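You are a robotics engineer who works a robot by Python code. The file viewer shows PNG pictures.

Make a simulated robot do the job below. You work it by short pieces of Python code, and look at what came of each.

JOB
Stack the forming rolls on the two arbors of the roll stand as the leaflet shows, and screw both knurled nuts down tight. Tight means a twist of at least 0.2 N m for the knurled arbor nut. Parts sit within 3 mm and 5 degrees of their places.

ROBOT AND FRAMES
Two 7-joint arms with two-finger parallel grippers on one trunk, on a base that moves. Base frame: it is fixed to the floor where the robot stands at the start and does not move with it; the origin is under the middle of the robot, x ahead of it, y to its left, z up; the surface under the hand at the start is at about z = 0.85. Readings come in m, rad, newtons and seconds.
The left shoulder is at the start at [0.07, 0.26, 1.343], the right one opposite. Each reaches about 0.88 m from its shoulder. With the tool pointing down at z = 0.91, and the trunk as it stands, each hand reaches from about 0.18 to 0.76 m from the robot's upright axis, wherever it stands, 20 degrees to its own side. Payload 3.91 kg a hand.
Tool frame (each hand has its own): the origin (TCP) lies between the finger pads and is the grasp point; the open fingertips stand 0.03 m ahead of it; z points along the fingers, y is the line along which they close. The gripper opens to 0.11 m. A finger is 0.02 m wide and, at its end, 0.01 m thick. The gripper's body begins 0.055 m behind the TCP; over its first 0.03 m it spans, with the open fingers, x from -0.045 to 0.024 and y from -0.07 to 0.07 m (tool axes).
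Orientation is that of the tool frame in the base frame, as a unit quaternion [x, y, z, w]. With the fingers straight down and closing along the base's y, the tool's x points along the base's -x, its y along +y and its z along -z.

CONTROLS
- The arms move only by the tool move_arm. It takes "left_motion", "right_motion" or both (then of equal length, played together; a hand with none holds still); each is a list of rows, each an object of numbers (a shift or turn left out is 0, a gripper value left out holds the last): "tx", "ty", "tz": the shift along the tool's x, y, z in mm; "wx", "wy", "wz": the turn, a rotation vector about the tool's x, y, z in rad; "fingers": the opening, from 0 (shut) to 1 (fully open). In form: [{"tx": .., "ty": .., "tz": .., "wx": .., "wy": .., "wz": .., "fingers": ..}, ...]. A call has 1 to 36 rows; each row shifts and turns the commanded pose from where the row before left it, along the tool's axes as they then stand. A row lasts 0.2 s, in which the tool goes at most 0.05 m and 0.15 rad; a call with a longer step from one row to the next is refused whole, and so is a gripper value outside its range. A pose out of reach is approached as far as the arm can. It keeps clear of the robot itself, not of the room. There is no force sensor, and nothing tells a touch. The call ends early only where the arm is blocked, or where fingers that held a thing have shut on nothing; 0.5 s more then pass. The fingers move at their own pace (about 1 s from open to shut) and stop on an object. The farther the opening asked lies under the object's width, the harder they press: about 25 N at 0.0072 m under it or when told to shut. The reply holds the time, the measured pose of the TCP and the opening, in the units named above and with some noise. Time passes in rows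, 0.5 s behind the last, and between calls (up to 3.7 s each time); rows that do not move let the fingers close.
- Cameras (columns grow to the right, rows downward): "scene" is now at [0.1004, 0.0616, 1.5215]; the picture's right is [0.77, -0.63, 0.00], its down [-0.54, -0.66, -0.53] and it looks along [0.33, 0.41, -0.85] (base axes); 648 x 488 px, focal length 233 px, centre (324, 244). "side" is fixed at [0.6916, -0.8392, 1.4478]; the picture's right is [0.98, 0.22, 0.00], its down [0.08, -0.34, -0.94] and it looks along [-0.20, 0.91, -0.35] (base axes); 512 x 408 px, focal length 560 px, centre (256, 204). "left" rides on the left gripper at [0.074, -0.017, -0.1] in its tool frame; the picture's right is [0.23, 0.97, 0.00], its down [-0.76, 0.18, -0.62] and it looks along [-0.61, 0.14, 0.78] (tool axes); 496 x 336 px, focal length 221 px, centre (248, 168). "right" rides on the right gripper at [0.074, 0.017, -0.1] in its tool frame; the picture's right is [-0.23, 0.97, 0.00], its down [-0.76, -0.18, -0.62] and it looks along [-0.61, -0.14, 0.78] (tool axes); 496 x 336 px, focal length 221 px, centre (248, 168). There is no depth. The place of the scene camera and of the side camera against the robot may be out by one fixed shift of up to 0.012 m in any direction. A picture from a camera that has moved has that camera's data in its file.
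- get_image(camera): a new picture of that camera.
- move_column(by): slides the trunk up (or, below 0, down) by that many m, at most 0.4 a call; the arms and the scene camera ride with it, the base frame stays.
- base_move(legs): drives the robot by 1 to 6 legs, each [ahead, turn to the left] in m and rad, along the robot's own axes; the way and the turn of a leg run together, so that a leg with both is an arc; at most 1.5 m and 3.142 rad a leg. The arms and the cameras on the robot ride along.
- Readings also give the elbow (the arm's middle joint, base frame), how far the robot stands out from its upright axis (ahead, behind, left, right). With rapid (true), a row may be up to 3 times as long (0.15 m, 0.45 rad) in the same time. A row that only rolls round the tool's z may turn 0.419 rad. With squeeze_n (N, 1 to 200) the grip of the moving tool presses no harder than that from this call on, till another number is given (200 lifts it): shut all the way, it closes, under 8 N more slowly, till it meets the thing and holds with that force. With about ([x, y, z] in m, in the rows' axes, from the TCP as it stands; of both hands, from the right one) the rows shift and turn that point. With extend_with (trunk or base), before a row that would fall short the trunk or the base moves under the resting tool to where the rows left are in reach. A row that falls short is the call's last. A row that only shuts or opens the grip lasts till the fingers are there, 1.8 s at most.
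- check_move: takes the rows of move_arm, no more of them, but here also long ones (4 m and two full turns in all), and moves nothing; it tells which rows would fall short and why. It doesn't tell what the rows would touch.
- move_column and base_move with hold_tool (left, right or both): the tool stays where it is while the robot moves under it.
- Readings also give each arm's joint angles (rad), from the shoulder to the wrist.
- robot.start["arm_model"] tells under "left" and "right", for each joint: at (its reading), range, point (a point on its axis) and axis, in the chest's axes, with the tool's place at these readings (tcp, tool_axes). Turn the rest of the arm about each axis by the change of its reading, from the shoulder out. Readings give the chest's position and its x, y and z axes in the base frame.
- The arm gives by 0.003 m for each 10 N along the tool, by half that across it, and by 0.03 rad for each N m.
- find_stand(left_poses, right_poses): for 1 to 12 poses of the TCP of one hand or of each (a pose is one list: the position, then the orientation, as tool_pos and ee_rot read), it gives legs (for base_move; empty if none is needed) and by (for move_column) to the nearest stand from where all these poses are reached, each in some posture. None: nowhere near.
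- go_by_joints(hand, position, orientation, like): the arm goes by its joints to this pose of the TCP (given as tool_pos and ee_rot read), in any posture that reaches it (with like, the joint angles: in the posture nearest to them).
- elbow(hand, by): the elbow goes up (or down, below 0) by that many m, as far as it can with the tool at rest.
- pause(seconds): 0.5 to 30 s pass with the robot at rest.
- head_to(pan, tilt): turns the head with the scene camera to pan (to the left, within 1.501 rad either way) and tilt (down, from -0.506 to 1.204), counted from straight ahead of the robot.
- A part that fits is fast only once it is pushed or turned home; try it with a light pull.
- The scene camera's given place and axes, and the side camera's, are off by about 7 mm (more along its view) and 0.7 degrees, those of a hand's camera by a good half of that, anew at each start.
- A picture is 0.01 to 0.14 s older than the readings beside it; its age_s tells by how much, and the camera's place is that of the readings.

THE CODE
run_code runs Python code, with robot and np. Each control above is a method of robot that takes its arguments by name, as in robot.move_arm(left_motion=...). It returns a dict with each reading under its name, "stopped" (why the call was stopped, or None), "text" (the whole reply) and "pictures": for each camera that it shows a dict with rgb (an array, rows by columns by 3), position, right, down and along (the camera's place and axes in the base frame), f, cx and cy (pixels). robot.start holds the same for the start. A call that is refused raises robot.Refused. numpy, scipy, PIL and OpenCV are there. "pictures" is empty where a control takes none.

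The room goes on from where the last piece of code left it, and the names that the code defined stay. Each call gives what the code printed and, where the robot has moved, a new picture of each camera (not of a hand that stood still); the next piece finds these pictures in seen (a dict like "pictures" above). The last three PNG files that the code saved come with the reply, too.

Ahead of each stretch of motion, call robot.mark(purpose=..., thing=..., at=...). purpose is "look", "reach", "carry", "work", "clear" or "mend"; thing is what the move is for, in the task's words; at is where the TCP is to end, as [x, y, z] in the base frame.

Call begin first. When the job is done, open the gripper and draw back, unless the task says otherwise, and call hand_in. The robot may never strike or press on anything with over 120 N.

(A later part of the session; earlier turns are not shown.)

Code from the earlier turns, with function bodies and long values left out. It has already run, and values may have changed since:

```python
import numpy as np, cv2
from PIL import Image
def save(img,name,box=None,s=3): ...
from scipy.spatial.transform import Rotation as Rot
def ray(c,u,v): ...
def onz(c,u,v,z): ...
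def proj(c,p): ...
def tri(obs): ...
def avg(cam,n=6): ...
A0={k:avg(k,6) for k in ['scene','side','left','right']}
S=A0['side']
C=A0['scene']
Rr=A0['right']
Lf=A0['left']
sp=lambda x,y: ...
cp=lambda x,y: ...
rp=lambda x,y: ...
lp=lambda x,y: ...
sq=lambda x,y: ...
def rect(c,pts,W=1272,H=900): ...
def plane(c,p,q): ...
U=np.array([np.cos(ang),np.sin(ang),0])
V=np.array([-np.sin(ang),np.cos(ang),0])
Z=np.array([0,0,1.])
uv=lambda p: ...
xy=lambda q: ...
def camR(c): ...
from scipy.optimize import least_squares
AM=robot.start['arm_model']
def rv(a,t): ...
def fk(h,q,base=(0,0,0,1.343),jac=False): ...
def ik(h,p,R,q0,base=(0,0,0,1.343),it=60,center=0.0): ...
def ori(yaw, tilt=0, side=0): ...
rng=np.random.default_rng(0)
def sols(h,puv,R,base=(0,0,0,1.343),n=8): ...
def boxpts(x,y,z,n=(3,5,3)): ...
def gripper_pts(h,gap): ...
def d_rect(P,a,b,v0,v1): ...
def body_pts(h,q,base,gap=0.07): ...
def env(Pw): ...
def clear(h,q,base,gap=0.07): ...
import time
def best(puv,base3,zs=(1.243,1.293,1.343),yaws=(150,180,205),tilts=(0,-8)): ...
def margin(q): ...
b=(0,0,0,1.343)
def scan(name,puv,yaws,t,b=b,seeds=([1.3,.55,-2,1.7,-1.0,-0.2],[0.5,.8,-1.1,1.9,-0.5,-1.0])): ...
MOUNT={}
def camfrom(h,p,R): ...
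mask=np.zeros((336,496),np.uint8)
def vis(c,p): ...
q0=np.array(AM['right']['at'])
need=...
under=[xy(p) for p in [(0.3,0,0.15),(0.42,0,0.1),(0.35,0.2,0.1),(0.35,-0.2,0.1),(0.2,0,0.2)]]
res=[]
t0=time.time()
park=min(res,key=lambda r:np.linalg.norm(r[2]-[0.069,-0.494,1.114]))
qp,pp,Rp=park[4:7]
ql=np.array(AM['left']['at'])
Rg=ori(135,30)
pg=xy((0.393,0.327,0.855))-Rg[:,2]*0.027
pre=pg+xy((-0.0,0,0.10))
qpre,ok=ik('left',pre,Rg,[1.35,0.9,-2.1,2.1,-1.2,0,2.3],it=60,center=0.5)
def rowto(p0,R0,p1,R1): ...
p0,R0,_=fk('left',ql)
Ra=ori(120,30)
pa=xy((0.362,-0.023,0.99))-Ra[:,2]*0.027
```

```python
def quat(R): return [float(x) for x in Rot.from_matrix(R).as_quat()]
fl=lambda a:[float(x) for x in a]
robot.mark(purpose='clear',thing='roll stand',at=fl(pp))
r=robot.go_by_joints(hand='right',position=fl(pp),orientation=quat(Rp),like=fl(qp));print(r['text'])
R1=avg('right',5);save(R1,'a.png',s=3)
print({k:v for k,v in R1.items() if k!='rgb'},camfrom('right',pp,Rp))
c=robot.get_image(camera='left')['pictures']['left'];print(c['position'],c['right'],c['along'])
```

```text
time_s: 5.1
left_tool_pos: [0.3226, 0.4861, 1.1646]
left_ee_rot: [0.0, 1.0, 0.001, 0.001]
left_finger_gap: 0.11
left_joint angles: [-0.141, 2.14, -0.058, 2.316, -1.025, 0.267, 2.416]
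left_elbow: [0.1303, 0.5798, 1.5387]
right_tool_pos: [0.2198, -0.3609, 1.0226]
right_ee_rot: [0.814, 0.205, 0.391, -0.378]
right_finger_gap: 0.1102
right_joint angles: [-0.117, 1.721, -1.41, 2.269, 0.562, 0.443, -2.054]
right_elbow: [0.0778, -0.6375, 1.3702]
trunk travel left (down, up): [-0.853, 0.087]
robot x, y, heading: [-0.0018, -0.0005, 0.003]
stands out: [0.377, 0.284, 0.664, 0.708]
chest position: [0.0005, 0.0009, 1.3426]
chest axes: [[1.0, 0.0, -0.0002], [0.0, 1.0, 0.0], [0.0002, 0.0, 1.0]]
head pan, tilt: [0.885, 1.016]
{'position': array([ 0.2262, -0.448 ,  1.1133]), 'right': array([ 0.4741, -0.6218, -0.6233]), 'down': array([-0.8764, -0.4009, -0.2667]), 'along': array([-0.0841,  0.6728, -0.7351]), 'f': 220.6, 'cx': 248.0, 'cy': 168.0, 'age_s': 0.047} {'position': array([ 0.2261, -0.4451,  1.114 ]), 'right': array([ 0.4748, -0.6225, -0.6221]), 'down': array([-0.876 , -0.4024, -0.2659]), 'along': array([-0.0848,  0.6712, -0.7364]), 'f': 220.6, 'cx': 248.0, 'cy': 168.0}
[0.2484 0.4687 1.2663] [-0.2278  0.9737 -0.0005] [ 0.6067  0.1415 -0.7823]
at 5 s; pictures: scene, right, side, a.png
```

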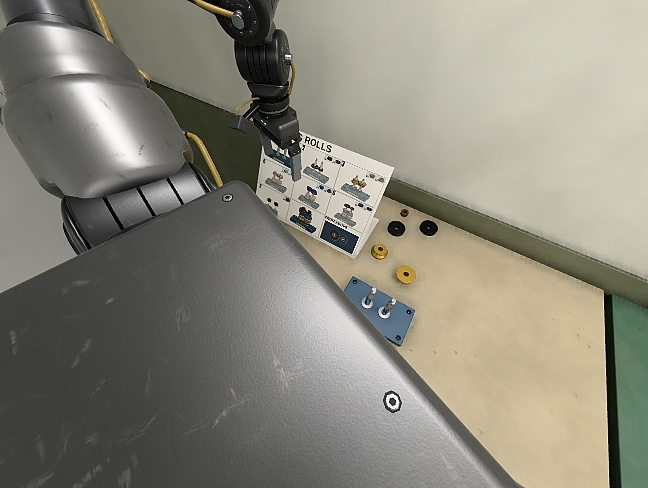

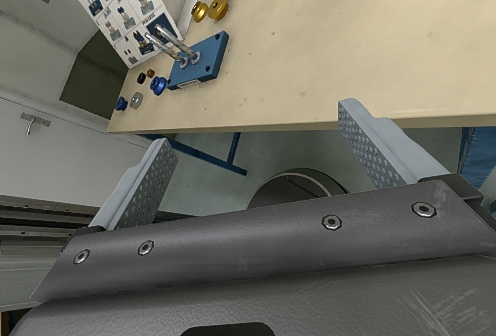

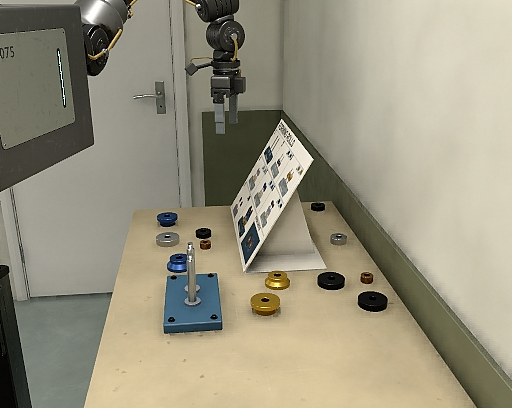

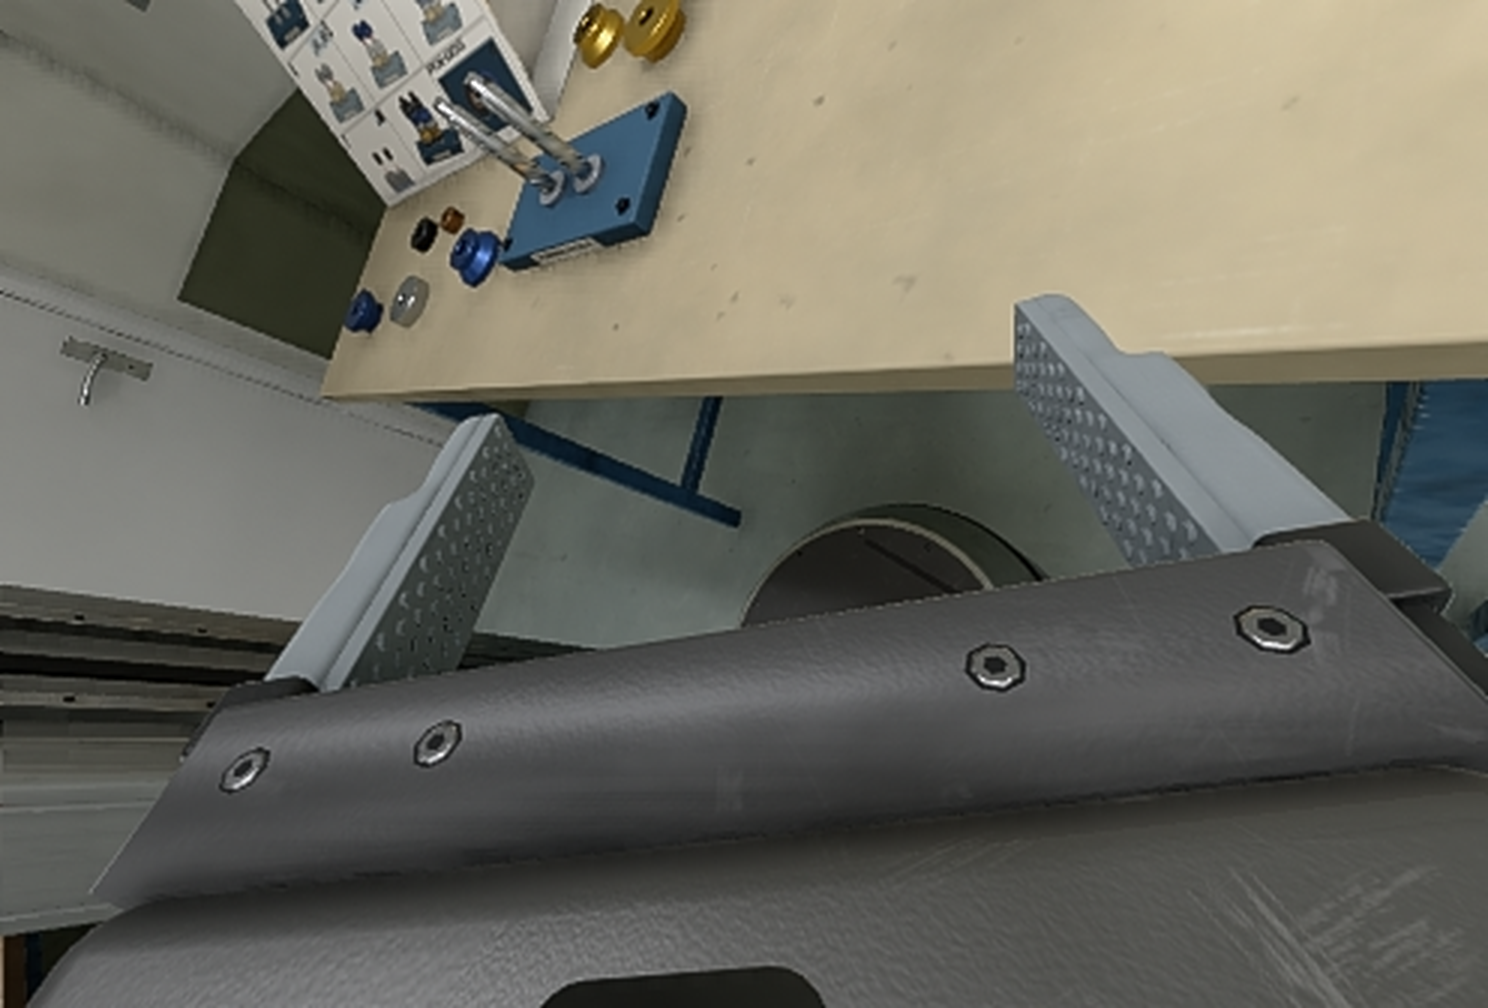

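```python
MT=np.array([0.0742,-0.0173,-0.1])
# nominal mount rotation: mean of left and mirrored right
Ml=MOUNT['left'][1];Mr=np.diag([1,-1,1])@MOUNT['right'][1]@np.diag([-1,1,1]);MR=Rot.from_matrix(np.array([Ml,Mr])).mean().as_matrix();print(MR)
def toolof(c):
    R=Rot.from_matrix(camR(c)).as_matrix()@MR.T;return np.array(c['position'])-R@MT,R
VIEW={}
def look(name,n=6,others=()):
    c=avg('left',n);c['tool']=toolof(c);VIEW[name]=c
    for o in others: VIEW[name+'_'+o]=avg(o,4)
    return c
Lf['tool']=toolof(Lf);VIEW['start']=Lf;VIEW['start_side']=S;VIEW['park_right']=R1
Rg=ori(145,30);pg=xy((0.393,0.327,0.855))-Rg[:,2]*0.027
pre=pg+xy((0,0,0.09))
qpre,ok=ik('left',pre,Rg,[1.35,0.9,-2.1,2.1,-1.2,0,2.3],it=60,center=0.5);print(qpre,ok)
print(min(fk('left',ql+(qpre-ql)*t)[0][2] for t in np.linspace(0,1,20)))
robot.mark(purpose='reach',thing='small black forming roll',at=fl(pg))
r=robot.go_by_joints(hand='left',position=fl(pre),orientation=quat(Rg),like=fl(qpre));print(r['text'])
c=look('bs1_pre',others=('side','right','scene'));save(c,'a.png',s=3);print(pre,c['tool'][0],Rot.from_matrix(Rg.T@c['tool'][1]).as_rotvec())
```

```text
[[ 0.2277 -0.7612 -0.6073]
 [ 0.9737  0.1777  0.1423]
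 [-0.0004 -0.6237  0.7816]]
[ 1.6738  0.9463 -2.3465  2.0844 -1.2989  0.102   2.3475] True
0.9498012449184137
time_s: 9.2
left_tool_pos: [0.2781, 0.4324, 0.9682]
left_ee_rot: [0.134, 0.956, 0.038, -0.258]
left_finger_gap: 0.11
left_joint angles: [1.642, 0.962, -2.283, 2.087, -1.347, 0.098, 2.353]
left_elbow: [0.3086, 0.5573, 1.3372]
right_tool_pos: [0.2187, -0.3608, 1.0226]
right_ee_rot: [0.814, 0.206, 0.39, -0.378]
right_finger_gap: 0.1102
right_joint angles: [-0.119, 1.723, -1.408, 2.272, 0.562, 0.442, -2.056]
right_elbow: [0.0778, -0.6375, 1.3702]
trunk travel left (down, up): [-0.853, 0.087]
robot x, y, heading: [-0.0018, -0.0005, 0.003]
stands out: [0.465, 0.284, 0.638, 0.708]
chest position: [0.0003, 0.0003, 1.3417]
chest axes: [[1.0, 0.0, -0.0002], [0.0, 1.0, 0.0], [0.0002, 0.0, 1.0]]
head pan, tilt: [0.885, 1.016]
[0.2781 0.4334 0.9684] [0.2789 0.4319 0.9668] [-0.0007  0.0026  0.    ]
at 9 s; pictures: scene, left, side, a.png
```

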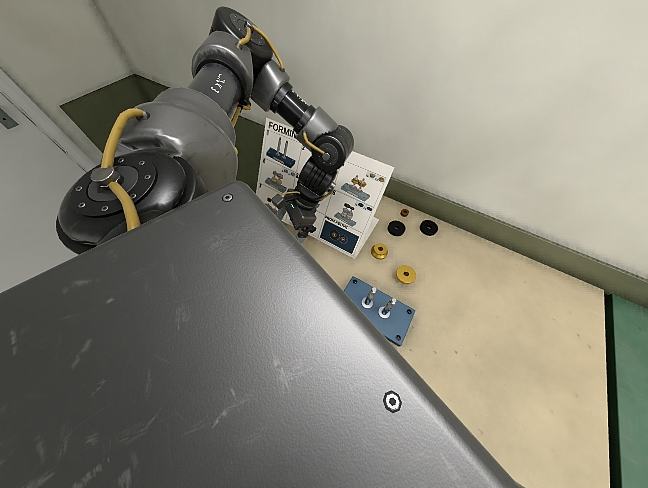

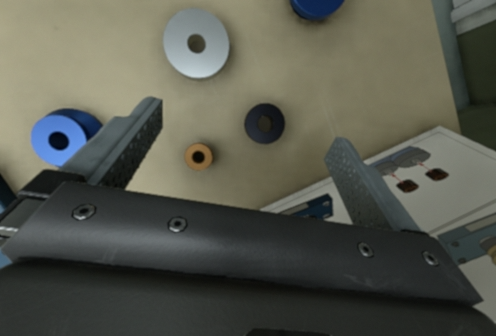

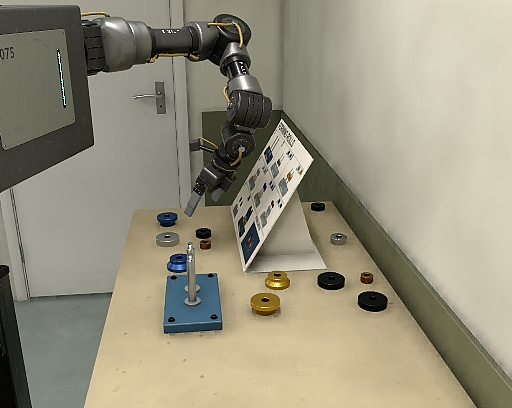

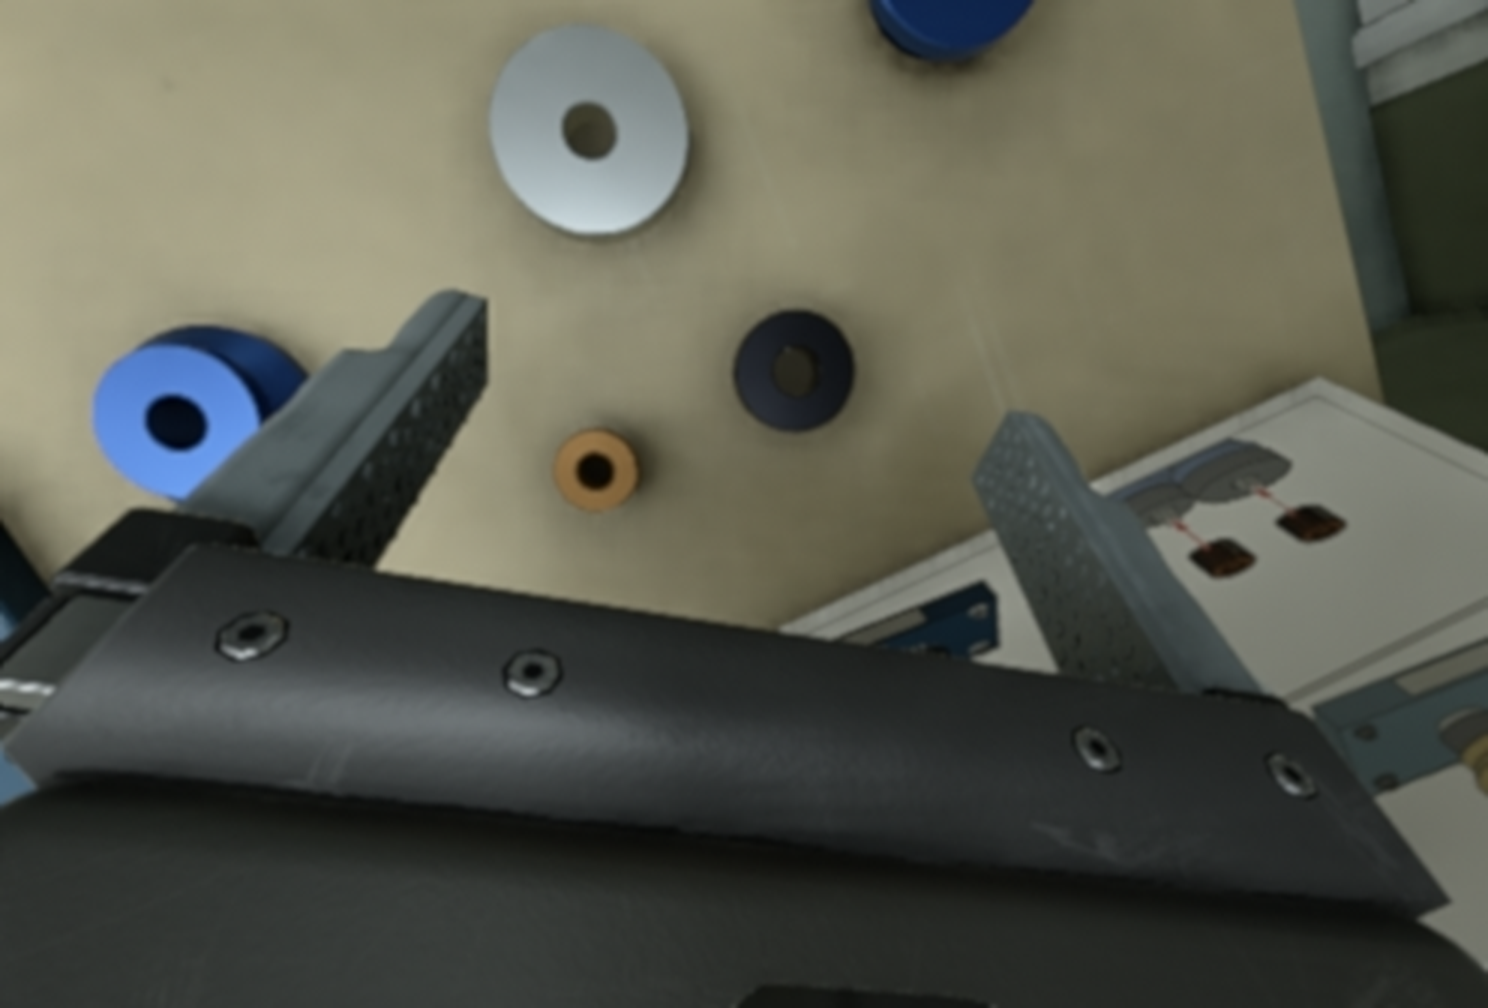

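```python
print(VIEW['bs1_pre_right']['position'],R1['position'])
def tcam(dp=np.zeros(3),dw=np.zeros(3)):
    M=Rot.from_rotvec(dw).as_matrix()@MR
    return dict(position=MT+dp,right=M[:,0],down=M[:,1],along=M[:,2],f=220.6,cx=248.,cy=168.)
def overlay(c,name,box,s,lines=(),pts=(),gain=1.0):
    a=np.clip(c['rgb'][box[1]:box[3],box[0]:box[2]]*gain,0,255).astype(np.uint8)
    im=cv2.resize(a,None,fx=s,fy=s,interpolation=cv2.INTER_CUBIC)
    for L in lines:
        Q=((np.asarray(L)-box[:2])*s-0.5)*16
        cv2.polylines(im,[Q.round().astype(np.int32)],False,(255,0,0),1,cv2.LINE_AA,4)
    for p in pts:
        q=((np.asarray(p)-box[:2])*s-0.5)*16;cv2.circle(im,tuple(int(x) for x in q.round()),24,(0,255,0),-1,cv2.LINE_AA,4)
    if name: Image.fromarray(im).save(name)
    return im
tc=tcam()
fing=lambda g:[np.array([[0.01,k*g/2,-0.05],[0.01,k*g/2,0.03],[-0.01,k*g/2,0.03],[-0.01,k*g/2,-0.05]]) for k in (-1,1)]
L=[proj(tc,f) for f in fing(0.11)]+[proj(tc,np.array([[0.024,-0.06,-0.055],[0.024,0.06,-0.055]]))];print(L)
overlay(c,'a.png',(30,80,200,200),7,L,gain=1.4);overlay(c,'b.png',(290,120,460,250),7,L,gain=1.4)
cr=dict(R1);cr['rgb']=R1['rgb'][:,::-1];overlay(cr,'c.png',(30,80,460,250),3,L);
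```

```text
[ 0.2249 -0.447   1.113 ] [ 0.2262 -0.448   1.1133]
[array([[ 92.1944, 201.3172],
       [164.1856, 104.5166],
       [164.2759, 132.5347],
       [102.6561, 236.1282]]), array([[387.216 , 244.2269],
       [329.4754, 139.6878],
       [317.2439, 162.3953],
       [360.3968, 268.4297]]), array([[ 51.6658, 177.4554],
       [431.6494, 236.7255]])]
at 9 s; pictures: a.png, b.png, c.png
```

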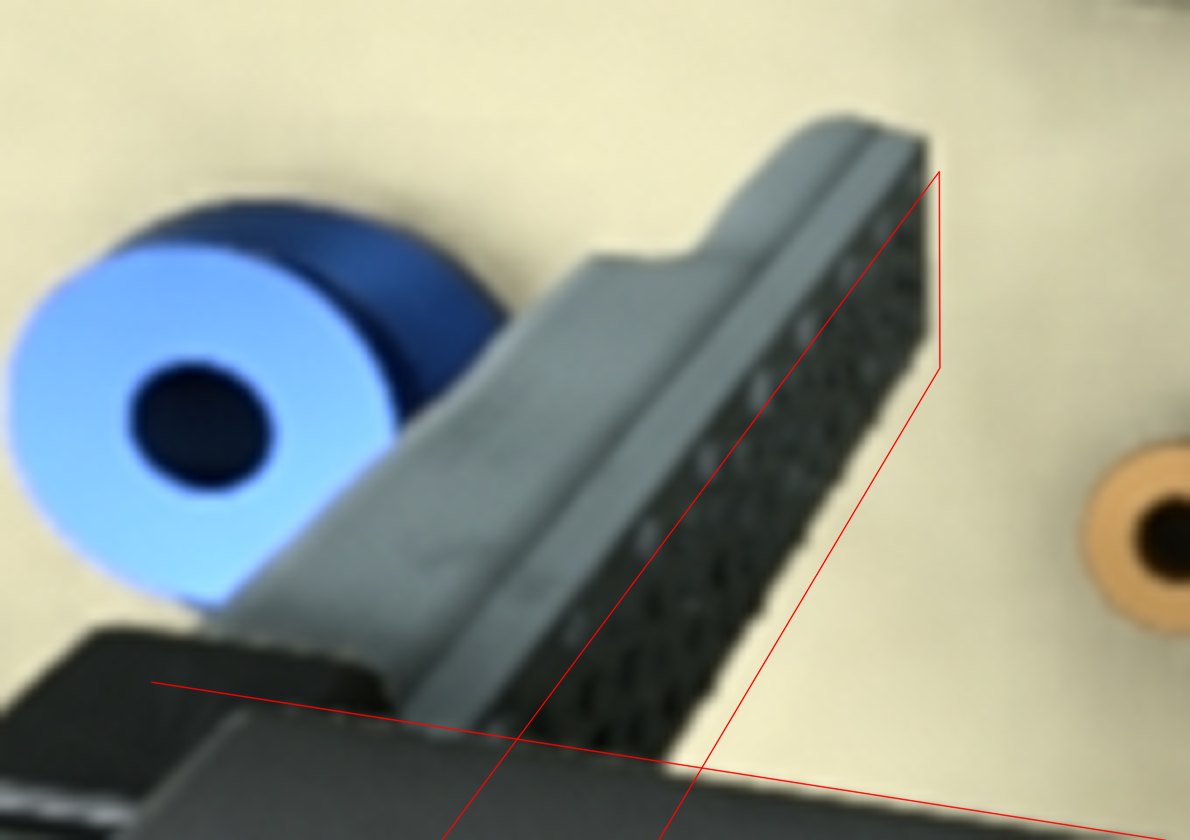

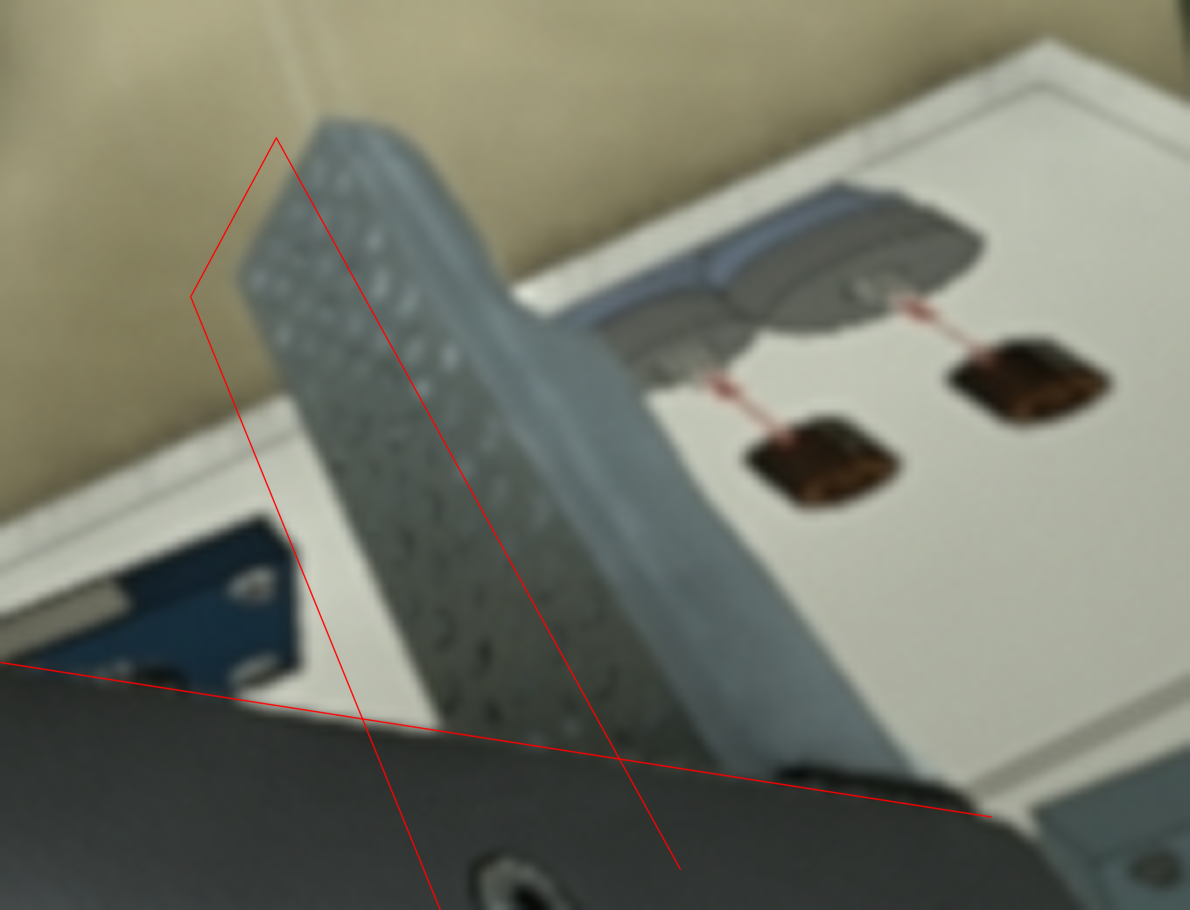

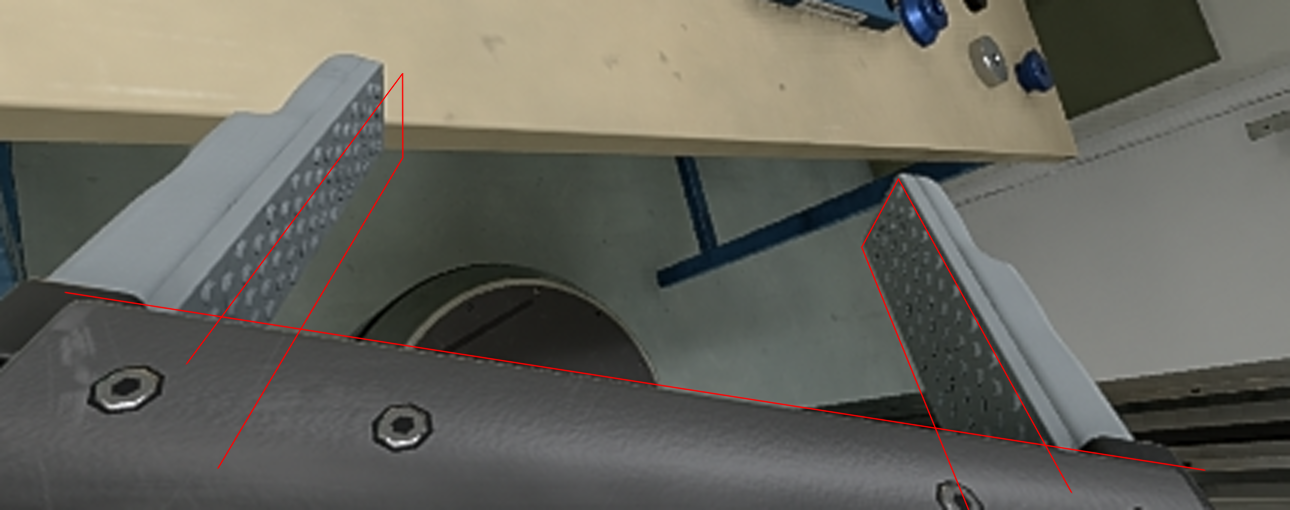

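```python
from scipy.ndimage import map_coordinates,gaussian_filter1d
def samp(img,P):
    P=np.asarray(P);return np.stack([map_coordinates(img[...,k],[P[...,1]-0.5,P[...,0]-0.5],order=3,mode='nearest') for k in range(3)],-1)
def edges(img,P,N,w=3.0,lin=False):
    s=np.arange(-w-1,w+1.01,0.125);Q=P[:,None]+N[:,None]*s[None,:,None];v=samp(img,Q)
    if lin: v=255*(np.clip(v,0,255)/255)**2.2
    g=np.linalg.norm(gaussian_filter1d(v,4,axis=1,order=1),axis=2)*8
    g2=g.copy();g2[:,abs(s)>w]=0;i=g2.argmax(1);k=np.arange(len(P));a,b_,c_=g[k,i-1],g[k,i],g[k,i+1]
    off=s[i]+0.125*np.clip(0.5*(a-c_)/(a-2*b_+c_-1e-9),-1,1)
    ok=abs(s[i])<w-0.01
    return P+N*off[:,None],b_*ok
def lineedge(img,p,q,n=30,w=3):
    p=np.array(p,float);q=np.array(q,float);d=(q-p)/np.linalg.norm(q-p);N=np.tile([-d[1],d[0]],(n,1));t=np.linspace(0,1,n)
    E,g=edges(img,p+t[:,None]*(q-p),N,w);return E[g>0],g[g>0],((E-p)@N[0])[g>0],t[g>0]
for img,p,q in [(Rr['rgb'],(2,167),(188,2)),(Lf['rgb'],(125,71),(362,45)),(Lf['rgb'],(367,50),(425,225)),(R1['rgb'],(115,132),(490,114)),(C['rgb'],(396,179),(640,268)),(S['rgb'],(133,214),(85,405)),(S['rgb'],(334,204),(475,405))]:
    E,g,o,t=lineedge(img,p,q,w=4);pf=np.polyfit(t-0.5,o,2);print(pf,np.std(o-np.polyval(pf,t-0.5)),o.round(1))
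g1=cv2.cvtColor(R1['rgb'][:95,60:330].astype(np.float32),cv2.COLOR_RGB2GRAY);g2=cv2.cvtColor(VIEW['bs1_pre_right']['rgb'][:95,60:330].astype(np.float32),cv2.COLOR_RGB2GRAY)
print(cv2.findTransformECC(g1[25:,90:190],g2[25:,90:190],np.eye(2,3,dtype=np.float32),cv2.MOTION_TRANSLATION))
pa_=xy((0.36,0,0.87));print(proj(VIEW['bs1_pre_right'],pa_)-proj(R1,pa_))
```

```text
[-2.4509  1.1879  1.5852] 0.29812623320029225 [0.5 0.7 0.7 0.5 0.7 0.8 0.8 0.8 0.7 2.7 1.2 1.4 1.5 1.6 1.7 1.5 1.5 1.5 1.8 1.6 1.6 1.7 1.7 1.9 1.8 1.5 1.7 1.9 1.5 1.6]
[1.0044 0.1434 0.3873] 0.8516023549601586 [ 0.7  0.7  0.5  0.6  0.5  0.4  0.3  0.4  0.4  0.5  0.5  0.2  0.3  0.2  0.3  0.2  0.2  0.2  0.1  0.1  0.1  0.1  0.   3.7 -0.1  3.5 -0.   0.1 -0.1 -0.1]
[ 1.429  -0.9913 -0.6366] 0.07959930726050399 [ 0.2  0.1  0.1  0.  -0.1 -0.2 -0.2 -0.3 -0.4 -0.5 -0.5 -0.5 -0.5 -0.6 -0.6 -0.6 -0.6 -0.6 -0.7 -0.7 -0.7 -0.8 -0.9 -0.9 -1.  -1.  -1.  -0.7 -0.6 -0.7]
[ 2.6758 -0.1861 -0.703 ] 0.8117541863279012 [-0.1 -0.4 -0.5 -0.2 -0.4 -0.5 -0.3 -0.4 -0.1 -0.3 -0.1 -0.3 -0.2 -0.2 -0.3 -0.  -0.2 -0.2 -3.8 -2.7 -1.8 -0.   0.  -0.2  0.2 -0.1 -0.1  0.1 -0.1]
[-1.0536 -1.5559  0.5104] 1.7845630232638017 [-0.2  0.1  0.4  0.8  0.9  1.2  1.6  1.8  2.   2.5  2.6  3.2 -2.7  2.3 -0.3 -1.2 -2.8 -2.4  2.3  1.6 -0.5 -0.5  1.   0.1 -1.9 -3.1  3.2]
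[0.1464 0.4261 0.3773] 0.24808903822386458 [-0.   0.4  0.7  0.1  0.4 -0.2  0.   0.3  1.  -0.   0.4 -0.1  0.3  0.5  0.3  0.3  0.5  0.7  0.3  0.6  0.7  0.3  0.5  0.5  0.3  0.6  0.7  0.4  0.6  0.6]
[ 0.1239 -0.5531  0.2267] 0.05616891194304222 [ 0.5  0.6  0.5  0.5  0.4  0.4  0.4  0.2  0.3  0.3  0.3  0.3  0.2  0.3  0.2  0.2  0.2  0.2  0.2  0.1  0.2  0.1  0.1  0.1  0.   0.1  0.1  0.  -0.  -0.1]
(0.9920701955854838, array([[1.    , 0.    , 0.1673],
       [0.    , 1.    , 0.039 ]], dtype=float32))
[ 0.52   -0.4045]
at 9 s; pictures: none, as the robot has not moved
```

```python
def circ(cu,r,n=72,a0=0,a1=2*np.pi):
    a=np.linspace(a0,a1,n,endpoint=False);return xy(cu)+r*(np.outer(np.cos(a),U)+np.outer(np.sin(a),V))
def gmask(gap):
    m=np.ones((336,496),np.uint8);tc_=tcam(np.array([-0.002,-0.002,0.003]))
    cv2.fillPoly(m,[np.array([(0,168),(496,243),(496,336),(0,336)])],0)
    for k in (-1,1):
        for (z0,z1,th) in ((0.031,0.0,0.012),(0.008,-0.05,0.02)):
            Q=np.array([[x,k*(gap/2+y),z] for x in (-0.0115,0.0125) for y in (-0.0005,th+0.001) for z in (z0,z1)])
            cv2.fillConvexPoly(m,cv2.convexHull(proj(tc_,Q).round().astype(np.int32)),0)
    return cv2.erode(m,np.ones((3,3),np.uint8))
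def inmask(m,Pp,shape):
    ok=(Pp[:,0]>3)&(Pp[:,1]>3)&(Pp[:,0]<shape[1]-3)&(Pp[:,1]<shape[0]-3)
    if m is not None: ok[ok]&=m[Pp[ok,1].astype(int),Pp[ok,0].astype(int)]>0
    return ok
def fitc(c,px,z,radii,m=None,ws=(3,2,1.2),fixr=False,gmin=2.0,keep=None):
    x=np.r_[uv(onz(c,*px,z))[:2],radii];r0=np.array(radii);n=72
    for w in ws:
        D=[]
        for k in range(len(radii)):
            Pp=proj(c,circ((*x[:2],z),x[2+k],n));t=np.roll(Pp,-1,0)-np.roll(Pp,1,0);N=np.c_[t[:,1],-t[:,0]];N/=np.linalg.norm(N,axis=1)[:,None]
            E,g=edges(c['rgb'],Pp,N,w);ok=inmask(m,Pp,c['rgb'].shape)&(g>gmin)
            if keep is not None: ok&=keep(Pp,k)
            D.append((E,N,ok,np.sqrt(np.minimum(g,25)/25)))
        def f(x): return np.concatenate([(((proj(c,circ((*x[:2],z),x[2+k],n))-E)*N).sum(1)*wt)[ok] for k,(E,N,ok,wt) in enumerate(D)]+[(x[2:]-r0)*(1e5 if fixr else 200)])
        s=least_squares(f,x,loss='soft_l1' if fixr else 'cauchy',f_scale=0.3,x_scale=1e-3);x=s.x
    return dict(cu=np.r_[x[:2],z],r=x[2:],px=proj(c,xy((*x[:2],z))),rms=np.median(abs(s.fun)),n=[int(d[2].sum()) for d in D],E=np.vstack([d[0][d[2]] for d in D]),D=D,lines=[proj(c,circ((*x[:2],z),r,73,0,2*np.pi*73/72)) for r in x[2:]])
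c=VIEW['bs1_pre'];m=gmask(0.11);F={}
for k,px,z,rr in [('bs1',(265,123.5),0.861,(0.0205,0.008)),('silL',(196.5,43.5),0.866,(0.03,0.008)),('nut1',(198.5,156.7),0.865,(0.0135,0.006)),('blueN',(59,140.7),0.874,(0.0215,0.008))]:
    F[k]=f=fitc(c,px,z,rr,m);print(k,f['cu'],f['r'],f['px'],f['rms'],f['n'])
overlay(c,'a.png',(20,0,300,190),5,sum([f['lines'] for f in F.values()],[]));
save(R1,'b.png',(95,0,245,140),8)
save(VIEW['bs1_pre_side'],'c.png',(140,150,290,300),8)
```

```text
bs1 [0.3927 0.3553 0.861 ] [0.0211 0.0077] [264.8584 124.2139] 0.2709887937563913 [72, 72]
silL [0.2996 0.3238 0.866 ] [0.0299 0.0083] [196.6852  43.8794] 0.10838016962108209 [72, 72]
nut1 [0.3957 0.2793 0.865 ] [0.0136 0.0062] [198.3618 157.2901] 0.1316380911985791 [72, 72]
blueN [0.3316 0.1756 0.874 ] [0.0226 0.0082] [ 58.8558 140.9978] 0.09520865602029871 [41, 53]
at 9 s; pictures: a.png, b.png, c.png
```

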